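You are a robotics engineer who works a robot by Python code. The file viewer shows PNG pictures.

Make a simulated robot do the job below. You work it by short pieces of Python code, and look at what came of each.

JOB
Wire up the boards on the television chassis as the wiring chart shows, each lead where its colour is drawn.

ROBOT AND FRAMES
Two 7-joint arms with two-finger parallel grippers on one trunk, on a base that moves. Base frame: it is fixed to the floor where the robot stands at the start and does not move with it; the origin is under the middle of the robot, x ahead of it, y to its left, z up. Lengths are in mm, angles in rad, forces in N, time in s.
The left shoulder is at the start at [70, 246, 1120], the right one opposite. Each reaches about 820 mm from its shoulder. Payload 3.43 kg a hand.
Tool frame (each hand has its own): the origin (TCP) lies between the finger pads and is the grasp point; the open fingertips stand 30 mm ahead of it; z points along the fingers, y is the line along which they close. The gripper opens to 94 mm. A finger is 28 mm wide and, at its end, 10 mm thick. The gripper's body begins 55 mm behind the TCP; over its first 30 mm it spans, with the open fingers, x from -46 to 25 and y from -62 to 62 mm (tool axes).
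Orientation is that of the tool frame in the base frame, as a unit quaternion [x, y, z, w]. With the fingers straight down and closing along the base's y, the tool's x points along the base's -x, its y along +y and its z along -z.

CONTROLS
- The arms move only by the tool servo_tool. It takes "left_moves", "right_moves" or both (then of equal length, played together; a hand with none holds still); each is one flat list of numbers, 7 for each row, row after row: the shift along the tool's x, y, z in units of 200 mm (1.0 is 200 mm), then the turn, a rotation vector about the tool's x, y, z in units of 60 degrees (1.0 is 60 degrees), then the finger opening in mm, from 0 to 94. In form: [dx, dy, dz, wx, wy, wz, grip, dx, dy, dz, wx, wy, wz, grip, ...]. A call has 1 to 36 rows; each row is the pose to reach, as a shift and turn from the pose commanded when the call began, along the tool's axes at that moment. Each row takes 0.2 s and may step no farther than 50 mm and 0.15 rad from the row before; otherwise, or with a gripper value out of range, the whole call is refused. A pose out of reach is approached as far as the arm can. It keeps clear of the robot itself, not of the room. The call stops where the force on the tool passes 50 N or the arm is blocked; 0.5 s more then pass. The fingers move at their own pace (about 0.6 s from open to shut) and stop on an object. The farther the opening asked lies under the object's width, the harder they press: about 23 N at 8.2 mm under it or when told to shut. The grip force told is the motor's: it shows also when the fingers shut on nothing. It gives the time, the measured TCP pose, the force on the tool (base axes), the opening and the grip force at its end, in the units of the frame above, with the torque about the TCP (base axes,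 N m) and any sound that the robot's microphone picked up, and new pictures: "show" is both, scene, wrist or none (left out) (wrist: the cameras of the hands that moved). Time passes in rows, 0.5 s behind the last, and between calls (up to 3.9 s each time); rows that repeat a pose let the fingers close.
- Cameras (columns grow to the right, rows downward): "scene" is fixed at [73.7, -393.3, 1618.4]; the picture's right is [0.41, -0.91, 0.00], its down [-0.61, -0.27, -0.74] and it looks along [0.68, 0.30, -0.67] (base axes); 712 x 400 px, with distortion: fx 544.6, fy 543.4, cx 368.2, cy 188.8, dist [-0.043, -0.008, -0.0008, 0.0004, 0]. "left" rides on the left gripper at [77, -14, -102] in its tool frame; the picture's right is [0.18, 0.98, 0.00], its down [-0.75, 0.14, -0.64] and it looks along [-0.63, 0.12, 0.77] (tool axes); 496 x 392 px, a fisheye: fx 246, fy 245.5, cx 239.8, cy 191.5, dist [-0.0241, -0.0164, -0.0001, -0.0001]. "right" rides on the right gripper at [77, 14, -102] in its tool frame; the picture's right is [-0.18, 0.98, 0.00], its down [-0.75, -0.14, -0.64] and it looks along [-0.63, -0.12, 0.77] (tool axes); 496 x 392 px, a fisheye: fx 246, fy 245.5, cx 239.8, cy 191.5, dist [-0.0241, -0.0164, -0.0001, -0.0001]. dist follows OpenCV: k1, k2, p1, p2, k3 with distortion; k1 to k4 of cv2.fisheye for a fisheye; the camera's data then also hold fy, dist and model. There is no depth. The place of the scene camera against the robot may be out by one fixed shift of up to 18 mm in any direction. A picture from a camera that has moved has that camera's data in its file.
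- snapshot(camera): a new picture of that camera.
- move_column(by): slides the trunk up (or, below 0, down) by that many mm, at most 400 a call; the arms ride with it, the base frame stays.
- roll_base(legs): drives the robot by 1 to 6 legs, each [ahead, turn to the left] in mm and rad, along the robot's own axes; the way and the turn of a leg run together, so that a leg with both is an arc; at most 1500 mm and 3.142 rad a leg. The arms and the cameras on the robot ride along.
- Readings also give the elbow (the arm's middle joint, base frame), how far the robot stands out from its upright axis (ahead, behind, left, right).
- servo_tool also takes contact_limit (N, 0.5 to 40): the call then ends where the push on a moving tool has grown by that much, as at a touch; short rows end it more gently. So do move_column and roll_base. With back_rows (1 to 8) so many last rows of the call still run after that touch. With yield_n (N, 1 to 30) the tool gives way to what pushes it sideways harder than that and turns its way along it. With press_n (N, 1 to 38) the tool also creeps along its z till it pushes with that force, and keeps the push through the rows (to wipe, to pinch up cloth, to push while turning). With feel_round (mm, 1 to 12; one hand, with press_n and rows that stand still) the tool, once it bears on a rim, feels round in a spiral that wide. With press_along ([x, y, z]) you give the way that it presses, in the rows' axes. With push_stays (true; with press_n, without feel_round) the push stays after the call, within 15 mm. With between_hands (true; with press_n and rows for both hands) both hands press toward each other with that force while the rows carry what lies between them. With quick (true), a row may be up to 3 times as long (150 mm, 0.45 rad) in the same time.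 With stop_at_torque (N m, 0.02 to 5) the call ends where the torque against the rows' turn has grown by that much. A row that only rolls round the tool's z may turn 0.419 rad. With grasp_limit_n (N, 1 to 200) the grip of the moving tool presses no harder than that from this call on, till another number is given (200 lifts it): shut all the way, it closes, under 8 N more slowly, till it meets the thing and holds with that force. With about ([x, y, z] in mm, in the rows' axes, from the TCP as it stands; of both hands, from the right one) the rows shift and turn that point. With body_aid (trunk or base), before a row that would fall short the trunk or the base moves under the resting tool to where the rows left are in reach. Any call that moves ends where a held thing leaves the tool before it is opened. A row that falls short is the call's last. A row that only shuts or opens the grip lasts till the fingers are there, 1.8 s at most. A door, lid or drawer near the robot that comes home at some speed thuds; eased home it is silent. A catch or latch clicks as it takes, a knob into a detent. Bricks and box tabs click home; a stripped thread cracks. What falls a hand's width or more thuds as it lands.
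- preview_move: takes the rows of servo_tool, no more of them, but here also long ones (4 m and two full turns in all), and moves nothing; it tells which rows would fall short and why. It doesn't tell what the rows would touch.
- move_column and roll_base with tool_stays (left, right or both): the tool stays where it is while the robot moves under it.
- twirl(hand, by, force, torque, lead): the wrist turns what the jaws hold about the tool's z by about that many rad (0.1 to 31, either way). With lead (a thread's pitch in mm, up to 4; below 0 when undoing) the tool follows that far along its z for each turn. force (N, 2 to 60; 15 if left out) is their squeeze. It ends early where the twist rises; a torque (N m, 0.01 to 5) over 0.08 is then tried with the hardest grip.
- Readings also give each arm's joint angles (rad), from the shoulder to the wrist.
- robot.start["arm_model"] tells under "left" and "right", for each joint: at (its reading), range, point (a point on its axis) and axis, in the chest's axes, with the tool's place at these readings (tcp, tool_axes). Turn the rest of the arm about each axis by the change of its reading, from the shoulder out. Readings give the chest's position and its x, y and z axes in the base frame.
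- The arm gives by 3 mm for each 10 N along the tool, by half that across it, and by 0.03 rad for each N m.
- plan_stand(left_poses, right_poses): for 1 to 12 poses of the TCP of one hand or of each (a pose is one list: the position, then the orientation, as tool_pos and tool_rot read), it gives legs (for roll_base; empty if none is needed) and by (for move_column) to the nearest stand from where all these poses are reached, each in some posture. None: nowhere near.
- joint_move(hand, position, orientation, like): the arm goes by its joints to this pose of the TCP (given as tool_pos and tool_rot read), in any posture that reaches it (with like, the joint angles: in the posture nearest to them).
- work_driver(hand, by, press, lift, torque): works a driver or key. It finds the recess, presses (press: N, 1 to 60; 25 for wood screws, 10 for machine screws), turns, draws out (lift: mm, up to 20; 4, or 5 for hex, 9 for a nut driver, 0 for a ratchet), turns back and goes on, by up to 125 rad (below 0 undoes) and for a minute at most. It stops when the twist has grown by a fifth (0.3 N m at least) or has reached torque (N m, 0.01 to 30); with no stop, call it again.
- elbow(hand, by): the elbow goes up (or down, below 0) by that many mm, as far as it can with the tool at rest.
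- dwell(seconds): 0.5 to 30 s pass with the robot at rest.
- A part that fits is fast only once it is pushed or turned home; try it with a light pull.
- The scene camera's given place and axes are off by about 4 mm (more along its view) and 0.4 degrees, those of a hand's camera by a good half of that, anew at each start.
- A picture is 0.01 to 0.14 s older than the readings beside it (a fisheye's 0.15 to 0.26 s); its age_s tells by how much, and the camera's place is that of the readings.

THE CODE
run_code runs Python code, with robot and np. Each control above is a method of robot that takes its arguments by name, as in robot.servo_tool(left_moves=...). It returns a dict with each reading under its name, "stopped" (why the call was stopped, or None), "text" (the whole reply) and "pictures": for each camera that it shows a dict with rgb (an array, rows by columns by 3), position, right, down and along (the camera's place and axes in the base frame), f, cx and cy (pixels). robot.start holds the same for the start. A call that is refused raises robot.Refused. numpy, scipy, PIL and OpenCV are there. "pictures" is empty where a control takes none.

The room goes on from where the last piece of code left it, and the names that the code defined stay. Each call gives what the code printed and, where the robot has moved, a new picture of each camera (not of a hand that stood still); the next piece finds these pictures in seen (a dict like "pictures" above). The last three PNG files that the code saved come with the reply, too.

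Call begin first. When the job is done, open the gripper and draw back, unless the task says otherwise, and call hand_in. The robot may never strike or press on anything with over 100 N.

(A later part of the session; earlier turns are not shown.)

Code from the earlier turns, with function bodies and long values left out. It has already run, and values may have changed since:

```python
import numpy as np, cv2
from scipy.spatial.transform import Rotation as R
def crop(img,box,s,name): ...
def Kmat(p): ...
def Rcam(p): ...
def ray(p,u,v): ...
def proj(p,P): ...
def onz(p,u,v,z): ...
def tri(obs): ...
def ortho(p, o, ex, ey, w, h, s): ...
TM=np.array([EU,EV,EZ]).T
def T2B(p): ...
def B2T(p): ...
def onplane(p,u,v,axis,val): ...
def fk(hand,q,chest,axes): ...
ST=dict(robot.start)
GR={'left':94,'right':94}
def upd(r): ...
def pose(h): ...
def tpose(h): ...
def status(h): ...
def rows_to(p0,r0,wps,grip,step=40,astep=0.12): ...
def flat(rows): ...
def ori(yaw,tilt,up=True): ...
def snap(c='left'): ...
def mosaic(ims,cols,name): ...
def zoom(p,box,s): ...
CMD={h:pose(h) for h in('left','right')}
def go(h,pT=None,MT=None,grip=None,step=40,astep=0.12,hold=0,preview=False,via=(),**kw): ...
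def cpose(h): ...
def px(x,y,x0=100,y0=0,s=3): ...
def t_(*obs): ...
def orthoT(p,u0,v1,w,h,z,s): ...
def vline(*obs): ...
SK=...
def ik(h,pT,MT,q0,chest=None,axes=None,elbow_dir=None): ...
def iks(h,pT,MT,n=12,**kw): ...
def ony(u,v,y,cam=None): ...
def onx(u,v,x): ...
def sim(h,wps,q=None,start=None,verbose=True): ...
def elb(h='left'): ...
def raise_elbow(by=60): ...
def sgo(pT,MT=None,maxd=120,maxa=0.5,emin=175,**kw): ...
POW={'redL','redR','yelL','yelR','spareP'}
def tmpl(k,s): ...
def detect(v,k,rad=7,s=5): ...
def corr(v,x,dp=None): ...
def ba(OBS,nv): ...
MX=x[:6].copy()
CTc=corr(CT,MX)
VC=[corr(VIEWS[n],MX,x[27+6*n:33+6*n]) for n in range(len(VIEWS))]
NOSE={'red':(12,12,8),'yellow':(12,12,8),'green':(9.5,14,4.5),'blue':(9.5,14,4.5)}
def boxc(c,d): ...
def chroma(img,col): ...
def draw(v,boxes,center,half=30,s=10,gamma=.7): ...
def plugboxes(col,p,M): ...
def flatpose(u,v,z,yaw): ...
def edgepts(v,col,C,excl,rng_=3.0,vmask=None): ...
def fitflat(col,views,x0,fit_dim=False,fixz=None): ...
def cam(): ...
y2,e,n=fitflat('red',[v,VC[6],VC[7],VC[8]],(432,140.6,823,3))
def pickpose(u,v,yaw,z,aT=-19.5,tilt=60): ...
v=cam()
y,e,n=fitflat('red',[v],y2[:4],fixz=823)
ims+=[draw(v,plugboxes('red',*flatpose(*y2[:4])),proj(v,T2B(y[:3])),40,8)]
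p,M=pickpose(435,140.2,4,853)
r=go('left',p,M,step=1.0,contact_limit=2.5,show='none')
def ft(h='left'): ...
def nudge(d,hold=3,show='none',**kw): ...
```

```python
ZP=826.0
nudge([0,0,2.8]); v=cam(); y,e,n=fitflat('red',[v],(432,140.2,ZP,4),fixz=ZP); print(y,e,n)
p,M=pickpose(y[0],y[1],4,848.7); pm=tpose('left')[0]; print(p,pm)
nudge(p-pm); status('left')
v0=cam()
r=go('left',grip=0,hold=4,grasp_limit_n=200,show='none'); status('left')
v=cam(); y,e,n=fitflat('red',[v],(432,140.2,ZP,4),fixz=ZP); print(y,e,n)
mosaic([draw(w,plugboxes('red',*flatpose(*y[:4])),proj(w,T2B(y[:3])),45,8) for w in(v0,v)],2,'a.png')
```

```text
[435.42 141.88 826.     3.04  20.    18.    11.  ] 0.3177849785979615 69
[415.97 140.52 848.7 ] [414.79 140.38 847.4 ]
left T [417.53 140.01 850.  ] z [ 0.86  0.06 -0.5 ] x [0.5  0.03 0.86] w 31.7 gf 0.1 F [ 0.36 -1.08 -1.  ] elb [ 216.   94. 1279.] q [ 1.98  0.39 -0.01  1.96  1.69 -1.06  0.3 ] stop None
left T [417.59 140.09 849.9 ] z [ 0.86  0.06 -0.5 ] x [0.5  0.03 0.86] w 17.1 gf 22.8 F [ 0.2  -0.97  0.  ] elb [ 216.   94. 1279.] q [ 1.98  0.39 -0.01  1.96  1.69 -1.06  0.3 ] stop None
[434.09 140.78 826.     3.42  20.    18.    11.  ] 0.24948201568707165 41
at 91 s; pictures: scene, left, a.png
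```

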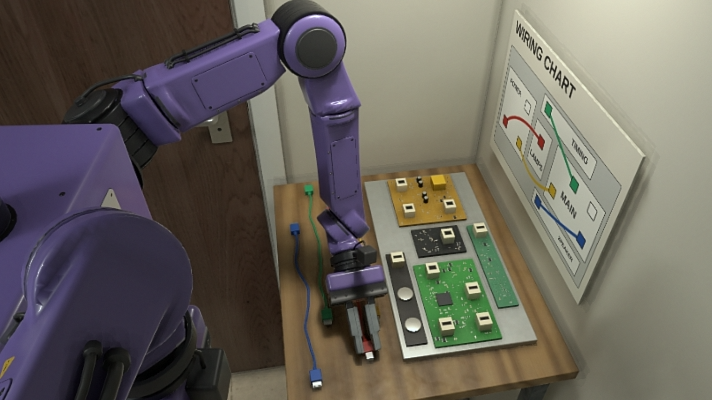

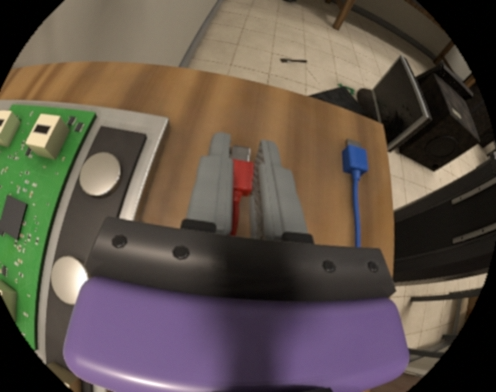

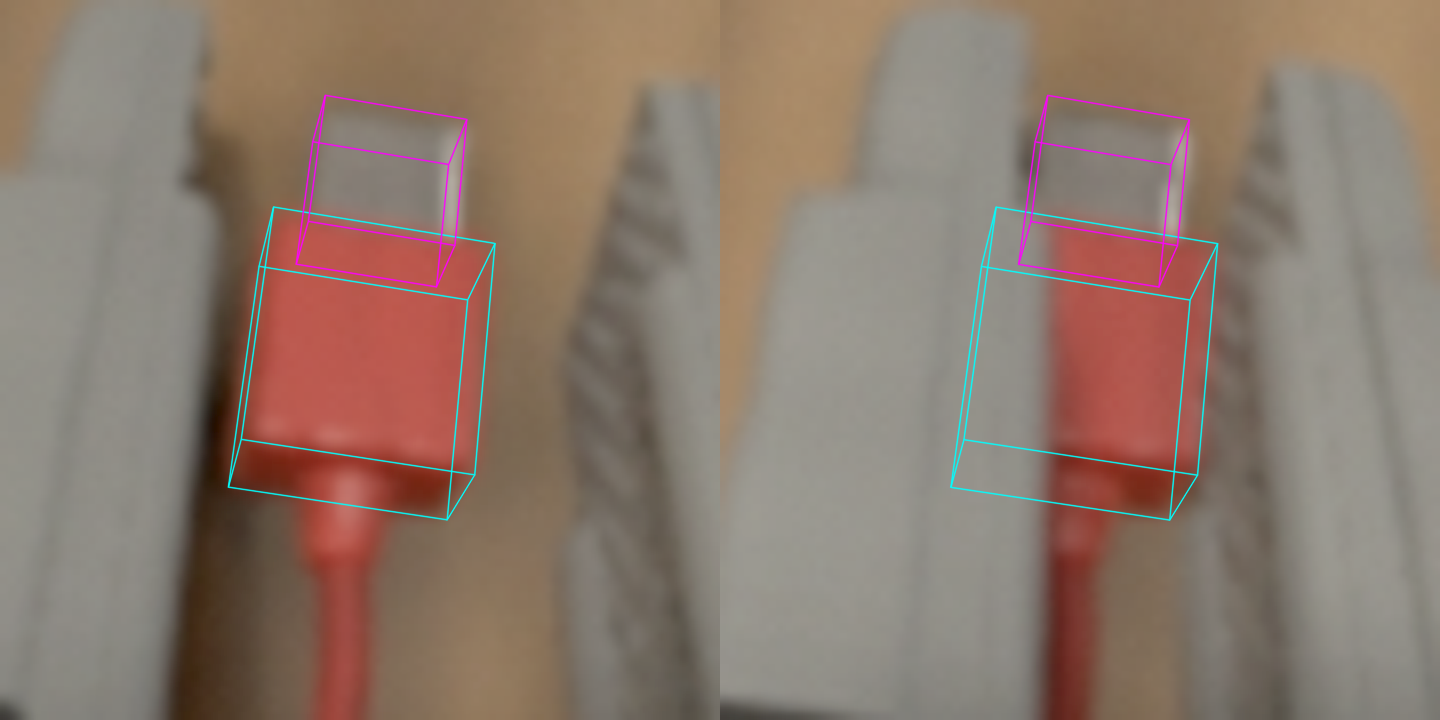

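```python
go('left',grip=26,hold=2,show='none')
nudge([-2,-0.1,-1.4]); print(*ft())
go('left',grip=0,hold=4,show='none'); status('left')
v1=cam(); y,e,n=fitflat('red',[v1],(433,140.2,ZP,4),fixz=tpose('left')[0][2]-22.6); print(y,e,n)
def intool(p,M):
    pt,rt=pose('left'); return rt.inv().apply(p-pt),rt.inv().as_matrix()@M
HP,HM=intool(*flatpose(*y[:4])); print(HP,HM)
nudge([-3,0,40],hold=1); status('left')
v2=cam(); pt,rt=pose('left')
mosaic([draw(v1,plugboxes('red',*flatpose(*y[:4])),proj(v1,T2B(y[:3])),45,8),draw(v2,plugboxes('red',pt+rt.apply(HP),rt.as_matrix()@HM),proj(v1,T2B(y[:3])),45,8)],2,'a.png')
```

```text
[-0.58 -0.7   0.7 ] [0.01 0.   0.03]
left T [415.37 141.08 848.2 ] z [ 0.86  0.06 -0.5 ] x [0.5  0.03 0.87] w 17.2 gf 23.2 F [-0.17 -0.25  0.3 ] elb [ 214.   97. 1279.] q [ 1.97  0.39 -0.01  1.95  1.69 -1.06  0.3 ] stop None
[435.08 142.13 825.6    2.85  20.    18.    11.  ] 0.37359654463567654 44
[-9.65  0.29 28.41] [[ 0.5   0.01  0.87]
 [ 0.02 -1.    0.  ]
 [ 0.86  0.02 -0.5 ]]
left T [412.76 140.05 887.6 ] z [ 0.86  0.06 -0.5 ] x [0.5  0.03 0.87] w 17.2 gf 22.6 F [-0.41 -0.45 -0.3 ] elb [ 208.   80. 1313.] q [ 2.12  0.39 -0.06  2.05  1.65 -1.06  0.36] stop None
at 96 s; pictures: scene, left, a.png
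```

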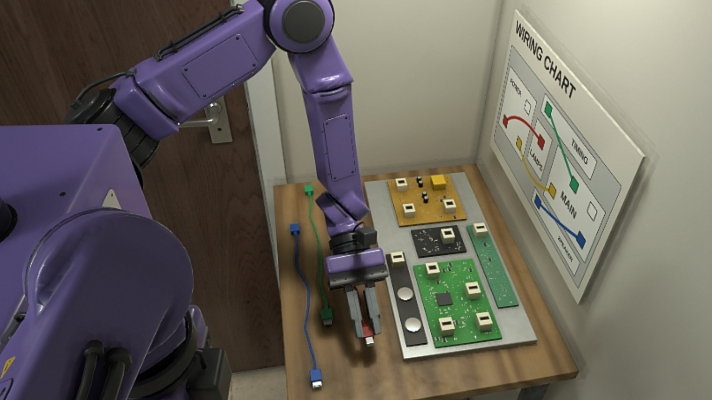

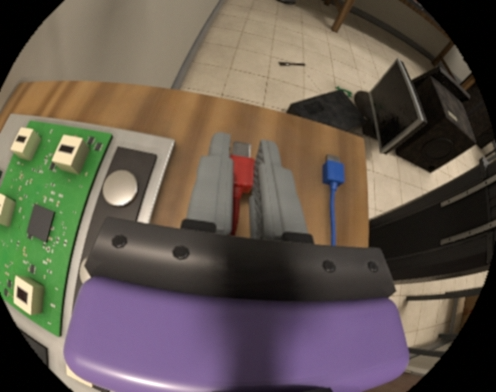

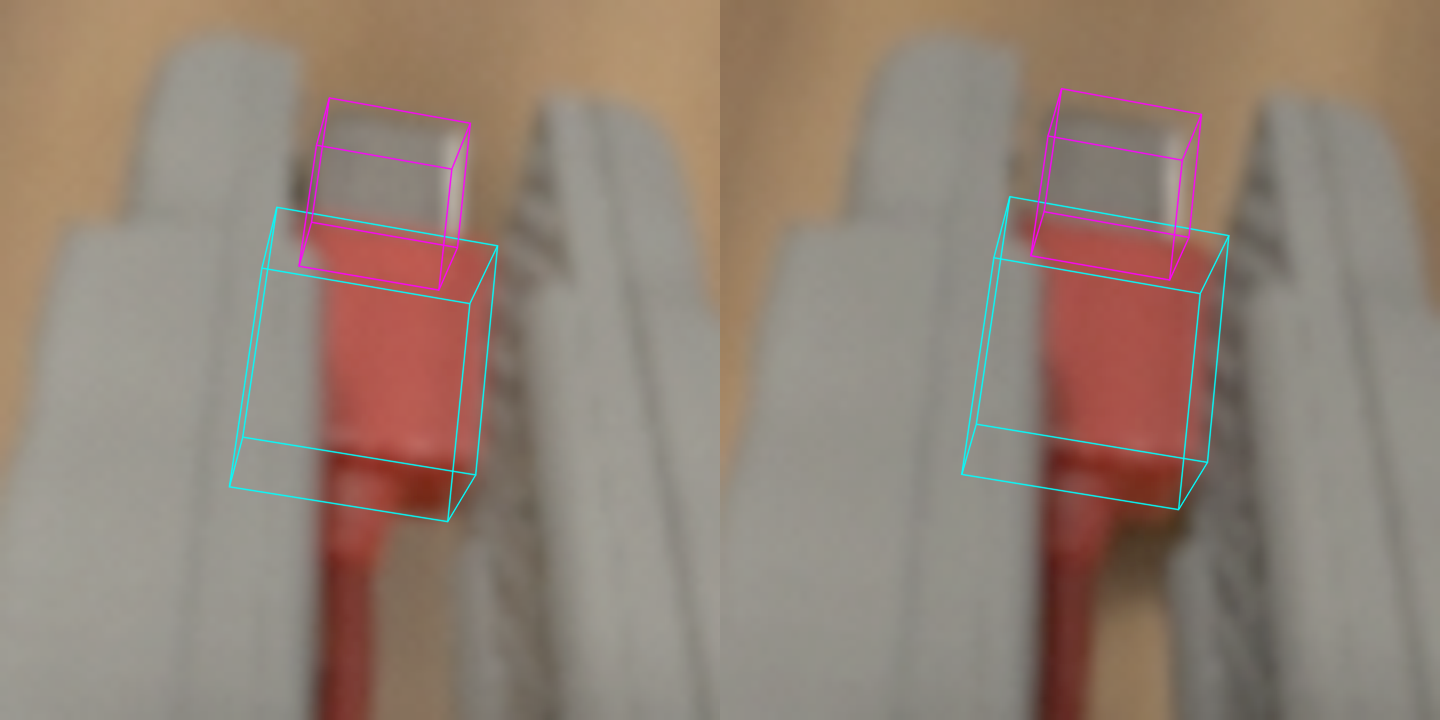

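```python
path=[([390,160,930],ori(3,50,True)),([330,230,960],ori(0,20,True)),([270,280,950],ori(180,10,False))]
sim('left',path)
ims=[]
for p,M in path:
    sgo(p,M,maxa=0.3,maxd=80,step=20,astep=.08); status('left'); ims.append(zoom(snap('scene'),(260,130,520,400),2.3))
mosaic(ims,3,'a.png')
```

```text
sim [390. 160. 930.] q [ 2.35  0.25 -0.17  2.1   1.55 -1.01  0.56] elb [ 242.   50. 1372.] wr [ 245.  152. 1052.] cam [ 360.  173. 1054.]
  sim [330. 230. 960.] q [ 2.41 -0.16 -0.33  1.9   1.26 -1.    1.04] elb [ 353.   28. 1392.] wr [ 265.  230. 1139.] cam [ 367.  244. 1082.]
  sim [270. 280. 950.] q [ 2.18 -0.46 -0.56  1.68  1.02 -0.96  1.38] elb [ 432.   37. 1329.] wr [ 303.  280. 1137.] cam [ 363.  294. 1037.]
  min lim -0.05 elb_u 219 wr_u 245 cam_u 360 q6 0.96 err 0.0
left T [387.32 159.4  929.1 ] z [ 0.76  0.05 -0.65] x [0.65 0.03 0.76] w 17.2 gf 23.1 F [-0.19 -0.47  0.  ] elb [ 246.   53. 1371.] q [ 2.34  0.25 -0.17  2.11  1.56 -1.    0.54] stop None
left T [331.75 231.08 961.4 ] z [ 0.34  0.   -0.94] x [ 0.94 -0.    0.34] w 17.2 gf 22.7 F [-0.5  -0.39 -0.4 ] elb [ 355.   31. 1394.] q [ 2.4  -0.16 -0.33  1.9   1.26 -0.99  1.04] stop None
left T [270.15 280.24 948.5 ] z [-0.17  0.01 -0.98] x [ 0.98  0.   -0.17] w 17.2 gf 22.9 F [-0.78 -0.09 -0.8 ] elb [ 402.   41. 1356.] q [ 2.24 -0.34 -0.43  1.68  0.78 -0.87  1.48] stop None
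at 103 s; pictures: scene, left, a.png
```

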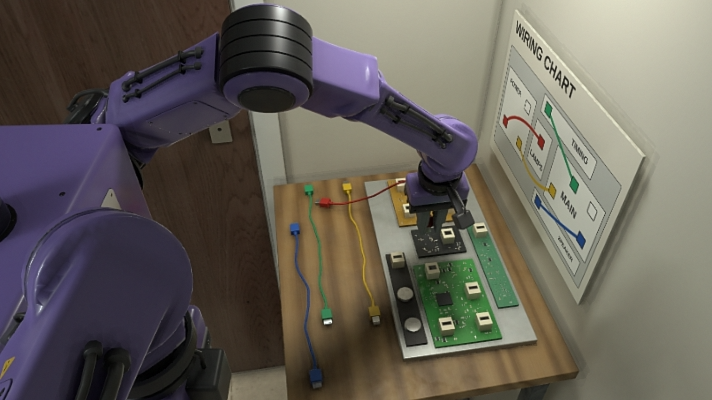

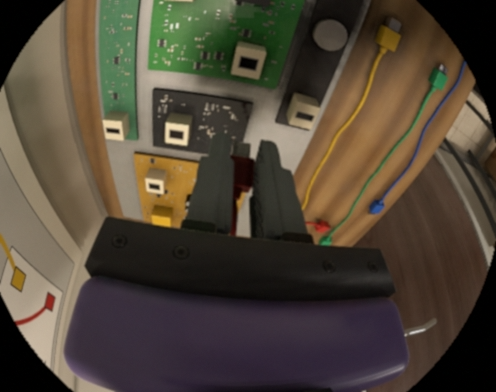

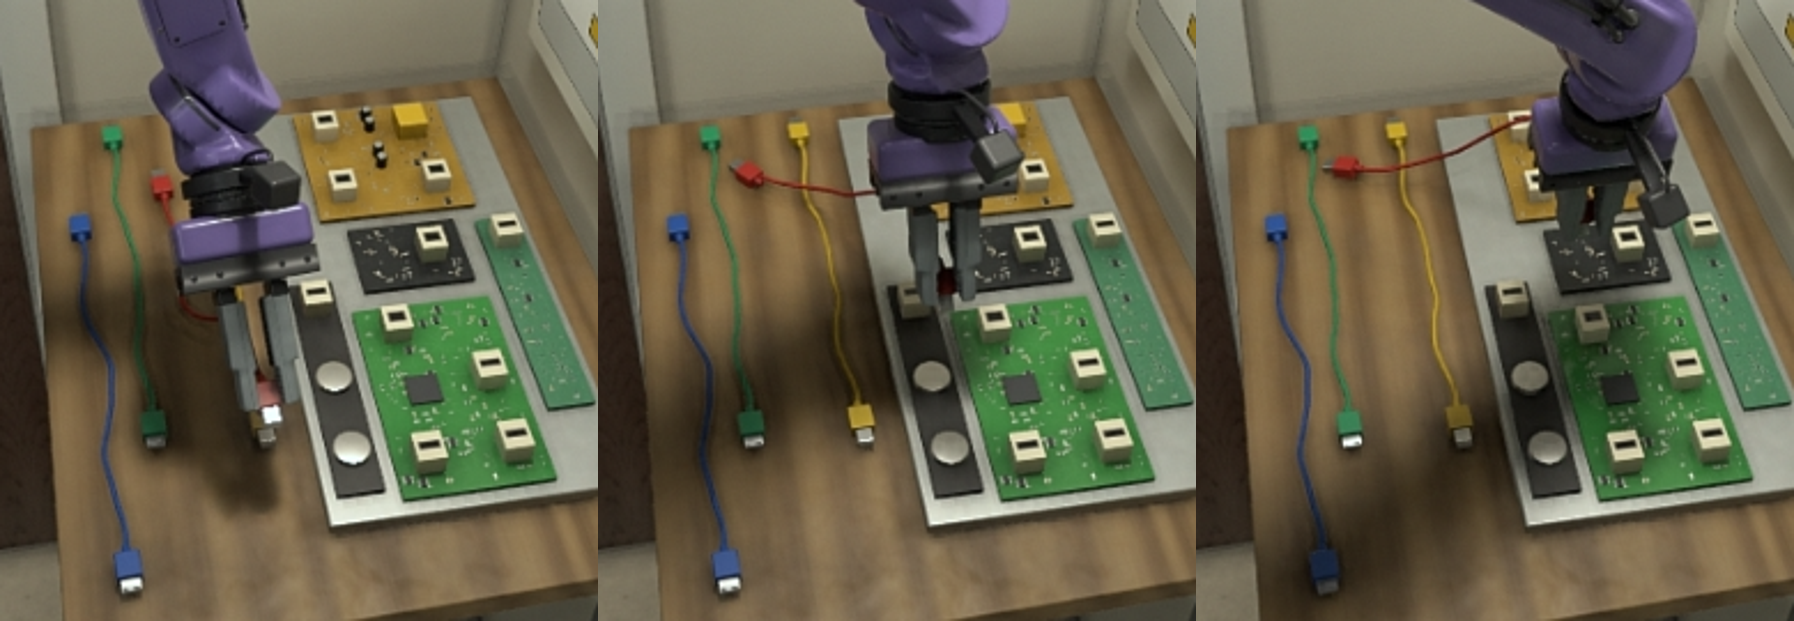

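```python
HP=np.array([-9.7,0,28.2]); HM=np.array([[.5,0,.866],[0,-1,0],[.866,0,-.5]]).T.copy(); HM[:,2]=np.cross(HM[:,0],HM[:,1])
def inspose(k,gap,side='A',col='red',tilt=30,du=0,dv=0):
    M=ori((180 if side=='A' else 0)-0.6,tilt,False); tip=HP+HM[:,0]*(10+NOSE[col][0])
    return np.array(SK[k])+[du,dv,gap]-M@tip,M
raise_elbow(60); status('left')
p,M=inspose('redR',45); print(p); sim('left',[(p,M)])
sgo(p,M,maxa=0.2,step=20,astep=.08); status('left')
p,M=inspose('redR',10); sgo(p,M,step=10,hold=3); status('left')
def showins(k,col,v=None,half=40,s=12,gamma=.6):
    v=v or cam(); Rc=Rcam(v); Rt=Rc@Rcam(CTc).T; pt=v['position']-Rt@CTc['position']
    sl=(9.4,13.2,0.01) if k in POW else (5.9,15.6,0.01)
    Rs=TM@R.from_euler('z',-.6,degrees=True).as_matrix()
    bx=[(boxc([0,0,0],d)@Rs.T+T2B(SK[k]),(0,255,0)) for d in(sl,(24,22,.01))]
    cen=(proj(v,T2B(SK[k]))+proj(v,pt+Rt@HP))/2
    return [draw(v,[],cen,half,s,gamma),draw(v,bx+plugboxes(col,pt+Rt@HP,Rt@HM),cen,half,s,gamma)]
mosaic(showins('redR','red',s=10),2,'a.png')
```

```text
elbow [ 402.   41. 1356.] -> [ 342.   47. 1375.]
left T [270.04 280.08 948.4 ] z [-0.17  0.   -0.99] x [ 0.99  0.   -0.17] w 17.2 gf 22.8 F [-0.81  0.41 -0.6 ] elb [ 342.   47. 1375.] q [ 2.33 -0.09 -0.21  1.68  0.27 -0.79  1.79] stop None
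[248.87 334.46 940.38]
  sim [248.87 334.46 940.38] q [ 2.06 -0.29 -0.39  1.36  0.21 -0.98  2.04] elb [ 395.   69. 1306.] wr [ 344.  333. 1105.] cam [366. 348. 990.]
  min lim 0.11 elb_u 353 wr_u 310 cam_u 365 q6 0.81 err 0.0
left T [248.73 335.2  940.3 ] z [-0.5   0.   -0.87] x [ 0.87 -0.01 -0.5 ] w 17.2 gf 22.9 F [-0.89 -0.61 -0.5 ] elb [ 387.   71. 1311.] q [ 2.07 -0.25 -0.34  1.36  0.13 -0.99  2.09] stop None
left T [248.06 334.92 905.3 ] z [-0.5   0.01 -0.87] x [ 0.87 -0.01 -0.5 ] w 17.2 gf 22.9 F [ 0.42 -1.   -0.6 ] elb [ 377.   84. 1291.] q [ 1.99 -0.21 -0.31  1.32  0.04 -0.95  2.15] stop None
at 108 s; pictures: scene, left, a.png
```

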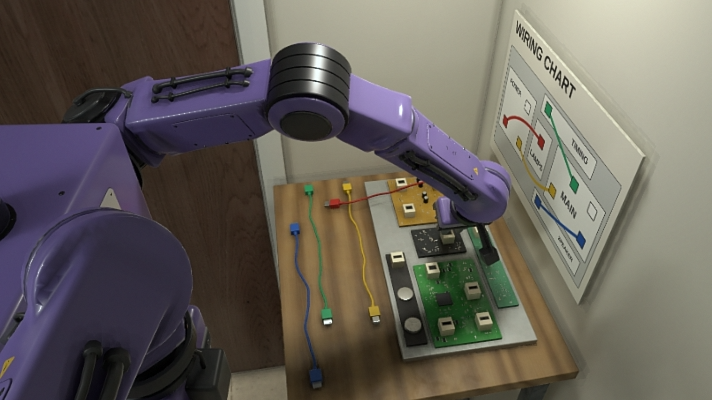

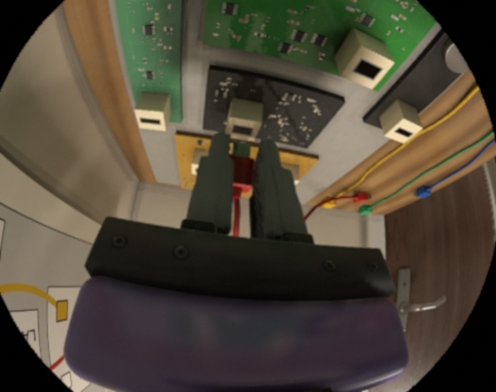

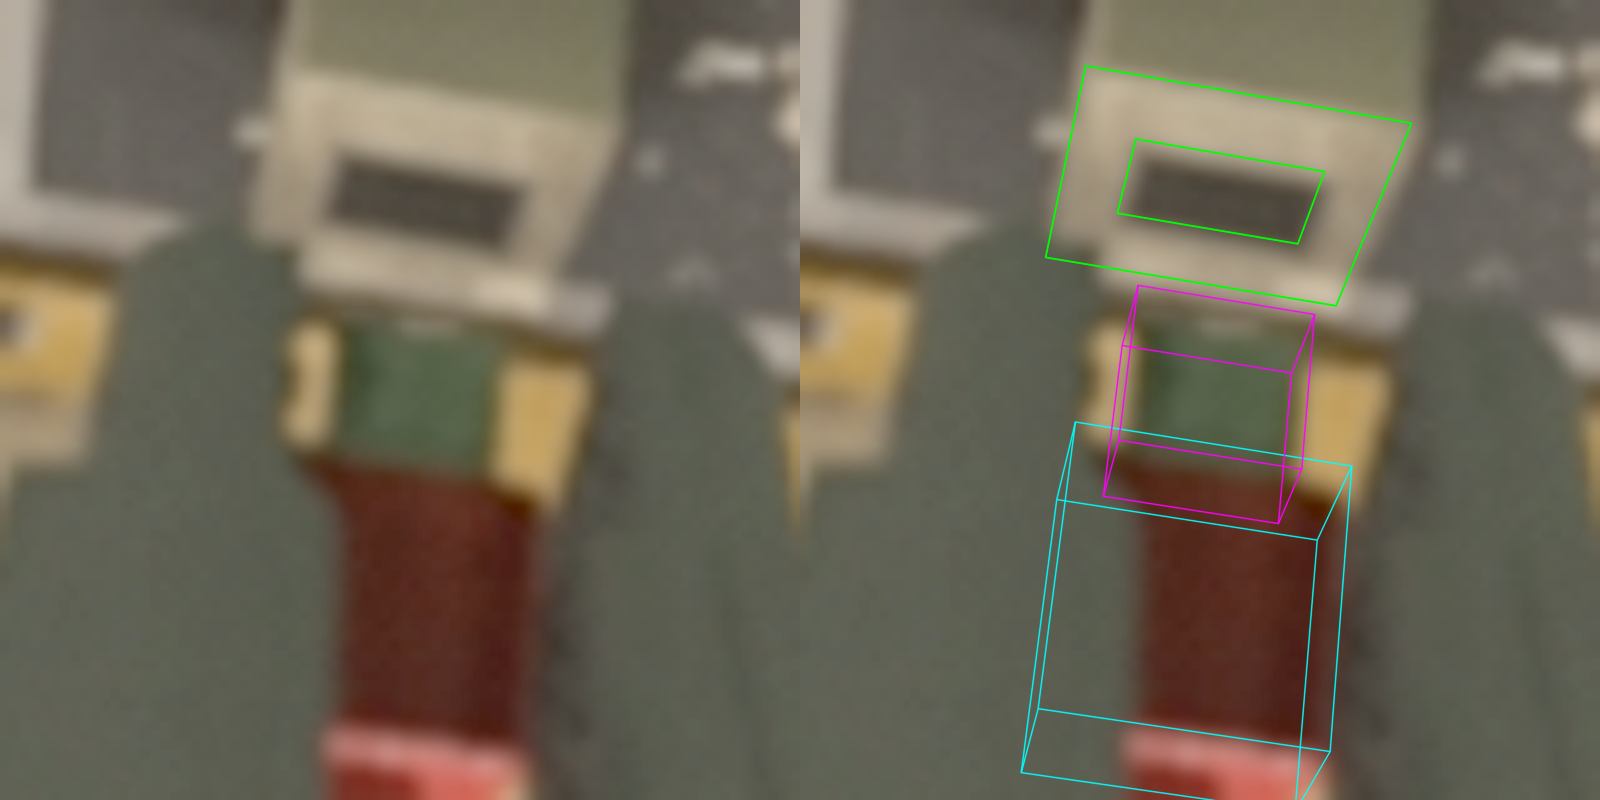

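```python
HP=np.array([-10.1,0,27.4])
p,M=inspose('redR',2.5); go('left',p,M,step=3,hold=3,show='none'); status('left'); ims=showins('redR','red',s=8)
p,M=inspose('redR',-6); r=go('left',p,M,step=1,contact_limit=4,show='none'); status('left'); print(p,ft())
ims+=showins('redR','red',s=8); mosaic(ims,2,'a.png')
```

```text
left T [249.59 333.07 896.7 ] z [-0.5   0.01 -0.87] x [ 0.87 -0.01 -0.5 ] w 17.2 gf 22.7 F [-0.22  0.39 -1.3 ] elb [ 380.   85. 1285.] q [ 1.97 -0.22 -0.31  1.31  0.04 -0.93  2.16] stop None
  resync stopped in row 9 (left hand): the force on the tool changed by as much as was asked; the commanded pose now lies on the row's line, as far along as the tool got [-0.67  0.05  3.11] 0.007
left T [248.15 334.5  891.6 ] z [-0.5   0.01 -0.86] x [ 0.86 -0.   -0.5 ] w 17.2 gf 23.3 F [-0.28  0.3  -0.7 ] elb [ 380.   85. 1281.] q [ 1.96 -0.22 -0.32  1.3   0.04 -0.93  2.16] stop stopped in row 9 (left hand): the force on the tool changed by as much as was asked; the commanded pose now lies on the row's line, as far along as the tool got
[248.81 334.46 888.49] (array([-0.28,  0.3 , -0.7 ]), array([ 0.03, -0.02,  0.  ]))
at 112 s; pictures: scene, left, a.png
```

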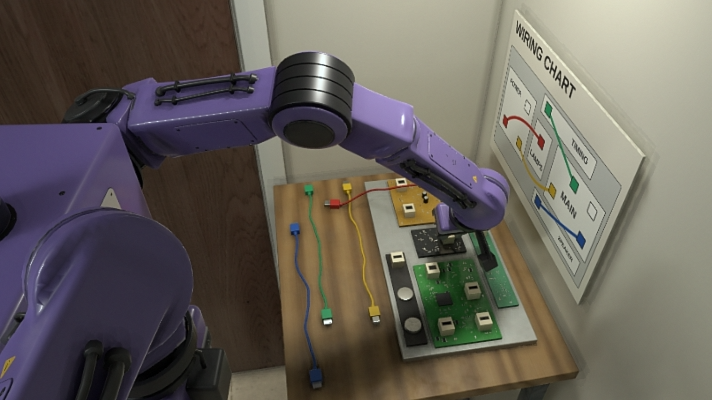

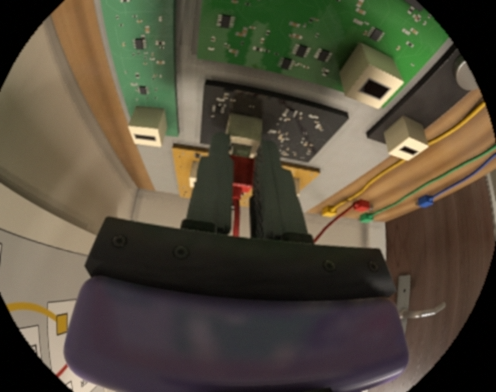

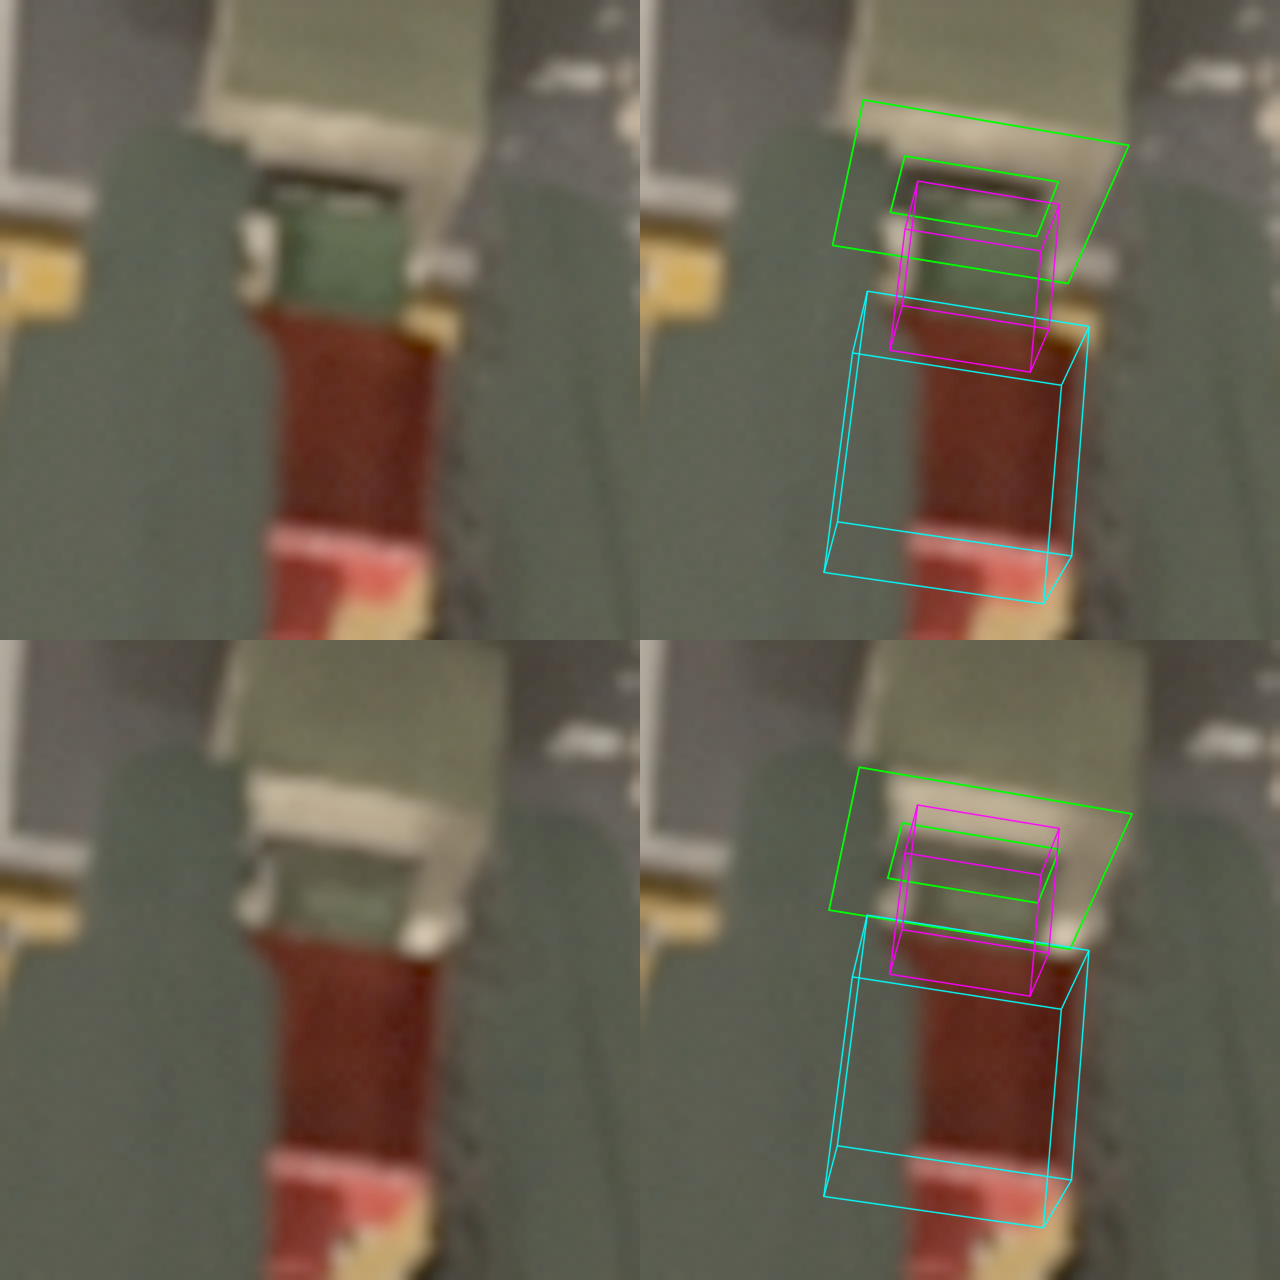

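```python
def sound(r): 
    return [l for l in r['text'].split('\n') if any(w in l.lower() for w in('sound','click','heard','thud','crack'))]
def push(n,dz=-1.0,fmax=14):
    for i in range(n):
        r=nudge([0,0,dz]); F,T=ft(); print('cmd',cpose('left')[0],'meas',tpose('left')[0],'F',F,'T',T,sound(r))
        if abs(F[2])>fmax or r['stopped']: break
push(5,-1.0,9)
mosaic(showins('redR','red',s=8),2,'a.png')
```

```text
cmd [248.15 334.5  890.6 ] meas [248.28 334.53 891.7 ] F [-1.95  2.13  3.  ] T [ 0.08  0.14 -0.02] []
cmd [248.15 334.5  889.6 ] meas [248.28 334.53 891.7 ] F [-1.81  2.16  1.8 ] T [ 0.05  0.12 -0.02] []
cmd [248.15 334.5  888.6 ] meas [248.28 334.53 891.4 ] F [-1.87  2.07  3.5 ] T [ 0.07  0.16 -0.04] []
cmd [248.15 334.5  887.6 ] meas [248.53 334.73 889.7 ] F [-2.34  2.63  4.2 ] T [ 0.06  0.18 -0.06] []
cmd [248.15 334.5  886.6 ] meas [247.67 334.7  886.9 ] F [-0.98  1.61  4.  ] T [ 0.06  0.08 -0.06] []
at 116 s; pictures: scene, a.png
```

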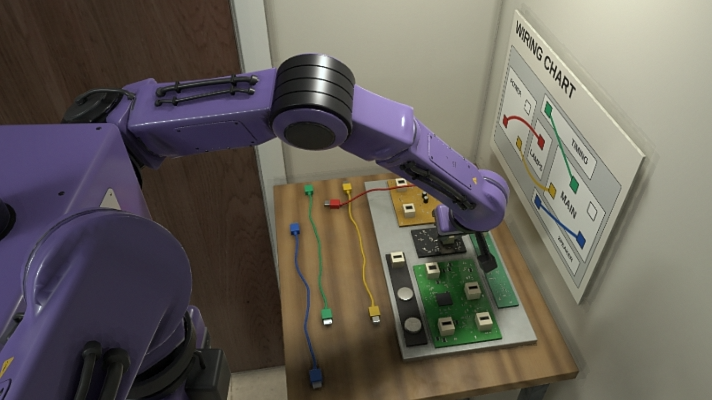

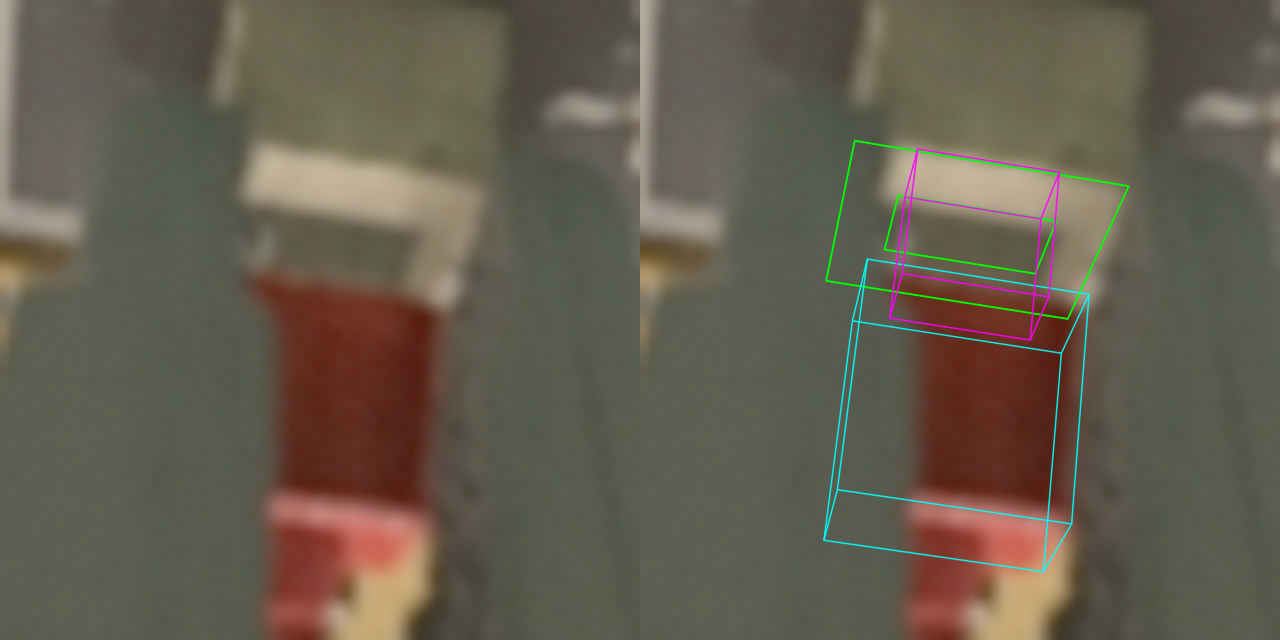

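```python
nudge([-0.3,0.4,0]); push(9,-1.0,12)
mosaic(showins('redR','red',s=8),2,'a.png')
```

```text
cmd [247.85 334.9  885.6 ] meas [248.56 334.95 888.1 ] F [-0.42  1.    4.4 ] T [ 0.04  0.14 -0.01] []
cmd [247.85 334.9  884.6 ] meas [248.62 335.03 887.8 ] F [-1.47  0.13  7.3 ] T [ 0.05  0.12 -0.01] []
cmd [247.85 334.9  883.6 ] meas [248.34 334.98 887.3 ] F [-0.23  2.19  7.6 ] T [ 0.08  0.2  -0.03] []
cmd [247.85 334.9  882.6 ] meas [248.37 334.84 886.8 ] F [-1.48  1.94  9.8 ] T [ 0.07  0.23 -0.03] []
  resync None [ 1.16 -1.09  5.3 ] 0.006
cmd [249.01 333.81 886.9 ] meas [249.01 333.81 886.9 ] F [-0.64  1.75  9.9 ] T [ 0.06  0.24 -0.03] []
cmd [249.01 333.81 885.9 ] meas [249.06 333.9  886.5 ] F [ 0.08  1.75 11.1 ] T [ 0.1   0.27 -0.04] []
cmd [249.01 333.81 884.9 ] meas [249.12 334.7  885.7 ] F [ 0.   0.  12.7] T [-0.04  0.29  0.03] []
at 123 s; pictures: scene, left, a.png
```

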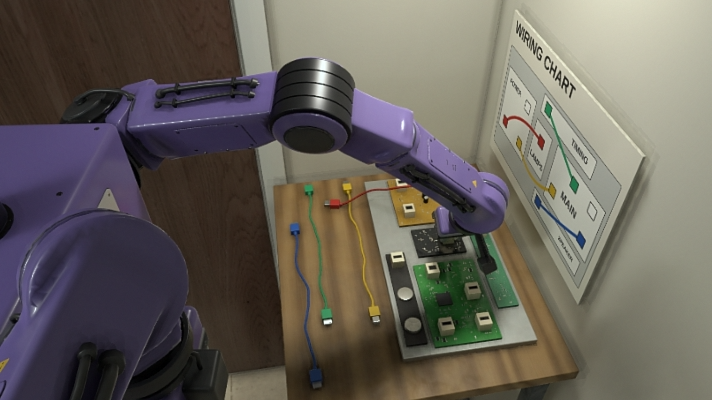

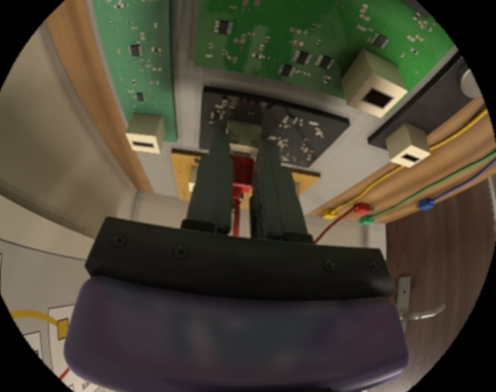

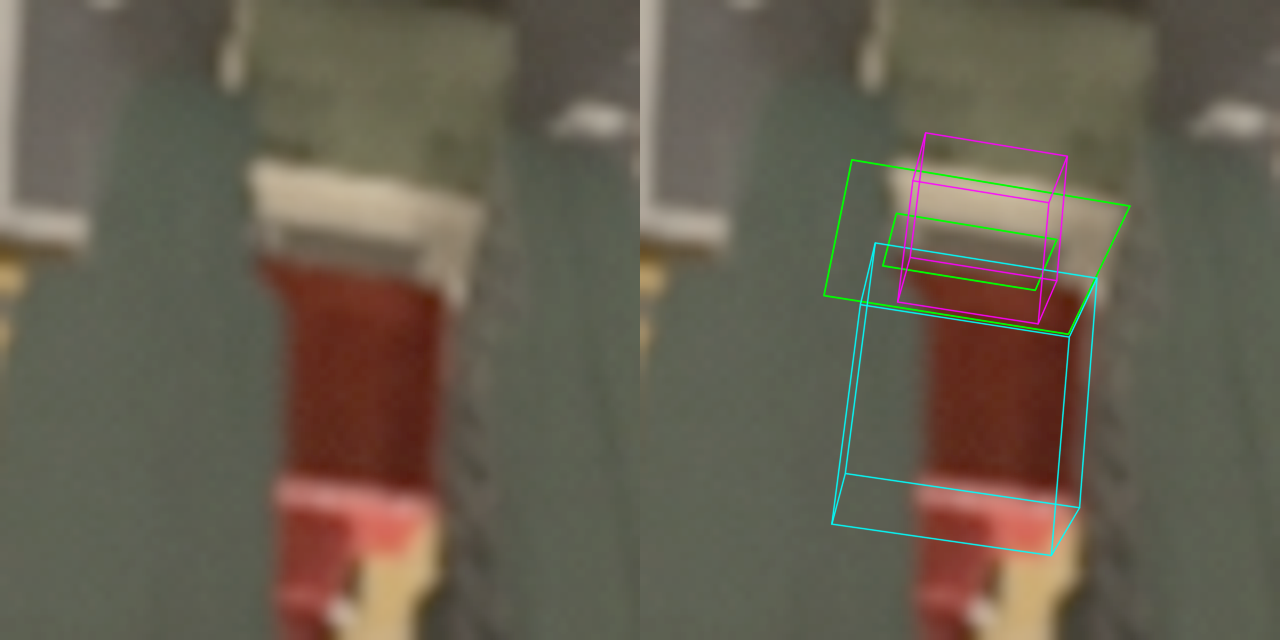

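```python
def nudge(d,hold=3,show='none',**kw):
    p0,r0=CMD['left']; p1=p0+TM@np.array(d,float)
    rows=rows_to(p0,r0,[(p1,r0)],GR['left'],kw.pop('step',20)); rows+=[rows[-1]]*hold
    r=upd(robot.servo_tool(left_moves=flat(rows),show=show,**kw))
    CMD['left']=pose('left') if r['stopped'] else (p1,r0)
    if r['stopped']: print('  stopped:',r['stopped'][:90])
    return r
push(8,-1.0,21)
mosaic(showins('redR','red',s=8),2,'a.png')
```

```text
cmd [249.01 333.81 883.9 ] meas [249.06 335.7  884.9 ] F [-0.39 -0.22 13.7 ] T [0.02 0.28 0.03] []
cmd [249.01 333.81 882.9 ] meas [248.97 335.76 884.9 ] F [ 0.14 -1.05 12.8 ] T [0.05 0.23 0.03] []
cmd [249.01 333.81 881.9 ] meas [249.06 335.7  884.8 ] F [-0.88 -2.06 17.5 ] T [-0.01  0.22  0.03] []
cmd [249.01 333.81 880.9 ] meas [249.06 335.7  884.8 ] F [-0.16 -0.61 18.1 ] T [0.02 0.24 0.01] []
cmd [249.01 333.81 879.9 ] meas [249.2  335.73 884.8 ] F [-1.55 -1.61 20.7 ] T [0.09 0.28 0.  ] []
cmd [249.01 333.81 878.9 ] meas [249.28 335.67 884.7 ] F [-0.8  -1.39 20.2 ] T [0.06 0.27 0.  ] []
cmd [249.01 333.81 877.9 ] meas [249.28 335.67 884.7 ] F [-2.05 -0.92 21.7 ] T [-0.14  0.37  0.04] []
at 130 s; pictures: scene, a.png
```

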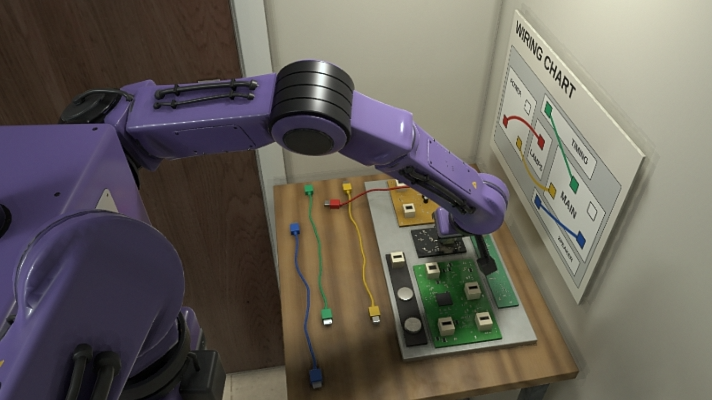

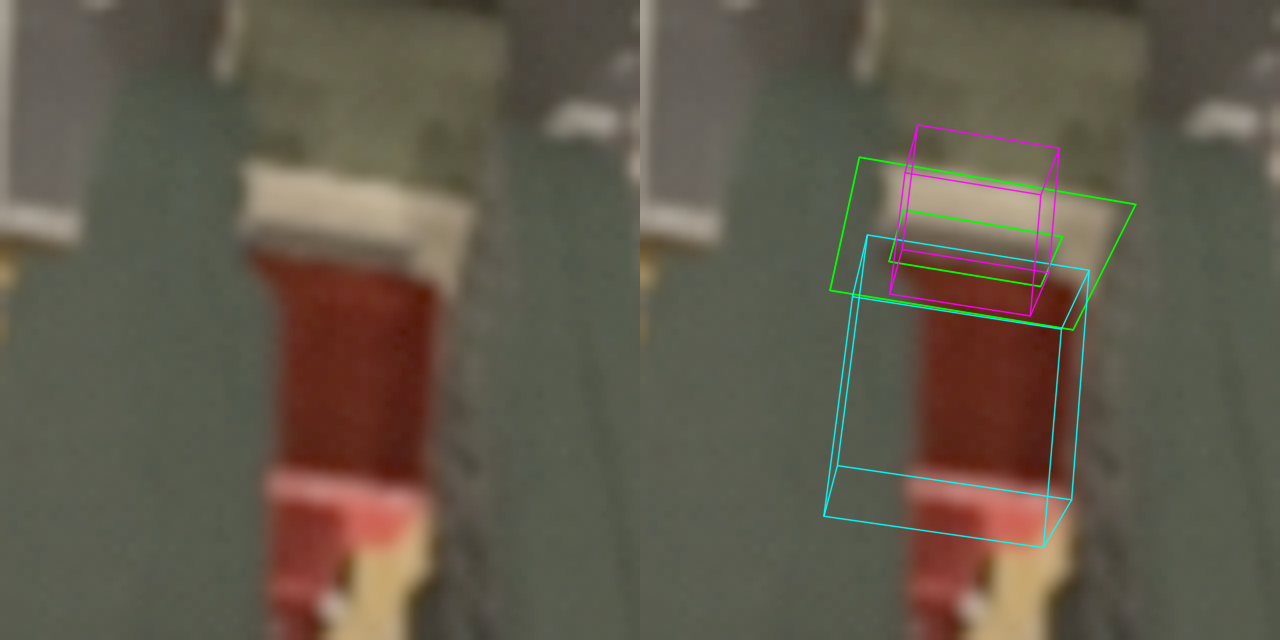

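```python
def unload(tol=1.5,n=6):
    for i in range(n):
        F,T=ft()
        if np.linalg.norm(F)<tol: break
        nudge(F*[0.15,0.15,0.4],hold=3)
    print('unloaded',tpose('left')[0],ft()[0])
def grip(w,hold=3,**kw):
    GR['left']=w; r=nudge([0,0,0],hold=hold,**kw); print('grip',ST['left_width'],ST['left_grasp_force'],ft()[0]); return r
unload(2.5)
grip(25); ims=showins('redR','red',s=8)[:1]
nudge([-3,0,6.5]); ims+=showins('redR','red',s=8)[:1]
grip(0,4); ims+=showins('redR','red',s=8)[:1]
push(14,-1.0,21)
ims+=showins('redR','red',s=8)[:1]; mosaic(ims,2,'a.png')
```

```text
unloaded [248.67 335.84 885.1 ] [ 2.22 -0.27  0.  ]
grip 25.1 0.0 [-0.06 -0.08  0.  ]
grip 17.2 22.8 [0.33 0.86 0.7 ]
cmd [246.02 334.62 895.76] meas [244.87 334.99 891.1 ] F [-0.11  0.19  4.2 ] T [ 0.02  0.07 -0.01] []
cmd [246.02 334.62 894.76] meas [244.79 335.05 891.  ] F [ 2.25 -0.77  4.8 ] T [-0.01  0.04  0.02] []
cmd [246.02 334.62 893.76] meas [244.93 335.08 891.  ] F [1.72 0.78 5.3 ] T [-0.    0.05  0.  ] []
cmd [246.02 334.62 892.76] meas [244.57 333.99 892.  ] F [-0.44  0.05  8.3 ] T [ 0.03  0.15 -0.01] []
cmd [246.02 334.62 891.76] meas [245.96 333.92 890.8 ] F [ 1.  -0.3  9. ] T [-0.    0.14  0.  ] []
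cmd [246.02 334.62 890.76] meas [244.68 335.24 889.  ] F [ 0.28 -1.03  9.2 ] T [-0.02  0.21  0.02] ['heard: snap']
cmd [246.02 334.62 889.76] meas [244.82 333.83 888.  ] F [ 0.64 -0.3   9.4 ] T [0.01 0.11 0.03] []
cmd [246.02 334.62 888.76] meas [244.82 333.83 888.  ] F [0.5  0.03 8.  ] T [-0.02  0.11  0.02] []
cmd [246.02 334.62 887.76] meas [244.82 333.83 887.9 ] F [ 0.7  -0.94  9.8 ] T [-0.05  0.11 -0.01] []
cmd [246.02 334.62 886.76] meas [244.96 333.86 887.8 ] F [ 1.61 -0.47 11.8 ] T [-0.03  0.16  0.  ] []
cmd [246.02 334.62 885.76] meas [245.04 333.8  887.8 ] F [-1.09  1.44 15.9 ] T [-0.    0.27  0.  ] []
cmd [246.02 334.62 884.76] meas [245.01 333.94 887.8 ] F [-0.19 -2.27 16.6 ] T [-0.09  0.24  0.05] []
cmd [246.02 334.62 883.76] meas [245.15 333.97 887.7 ] F [-0.04 -3.33 20.  ] T [-0.08  0.28  0.05] []
cmd [246.02 334.62 882.76] meas [245.18 333.83 887.6 ] F [-1.03 -0.28 21.7 ] T [-0.01  0.32  0.  ] []
at 149 s; pictures: scene, left, a.png
```

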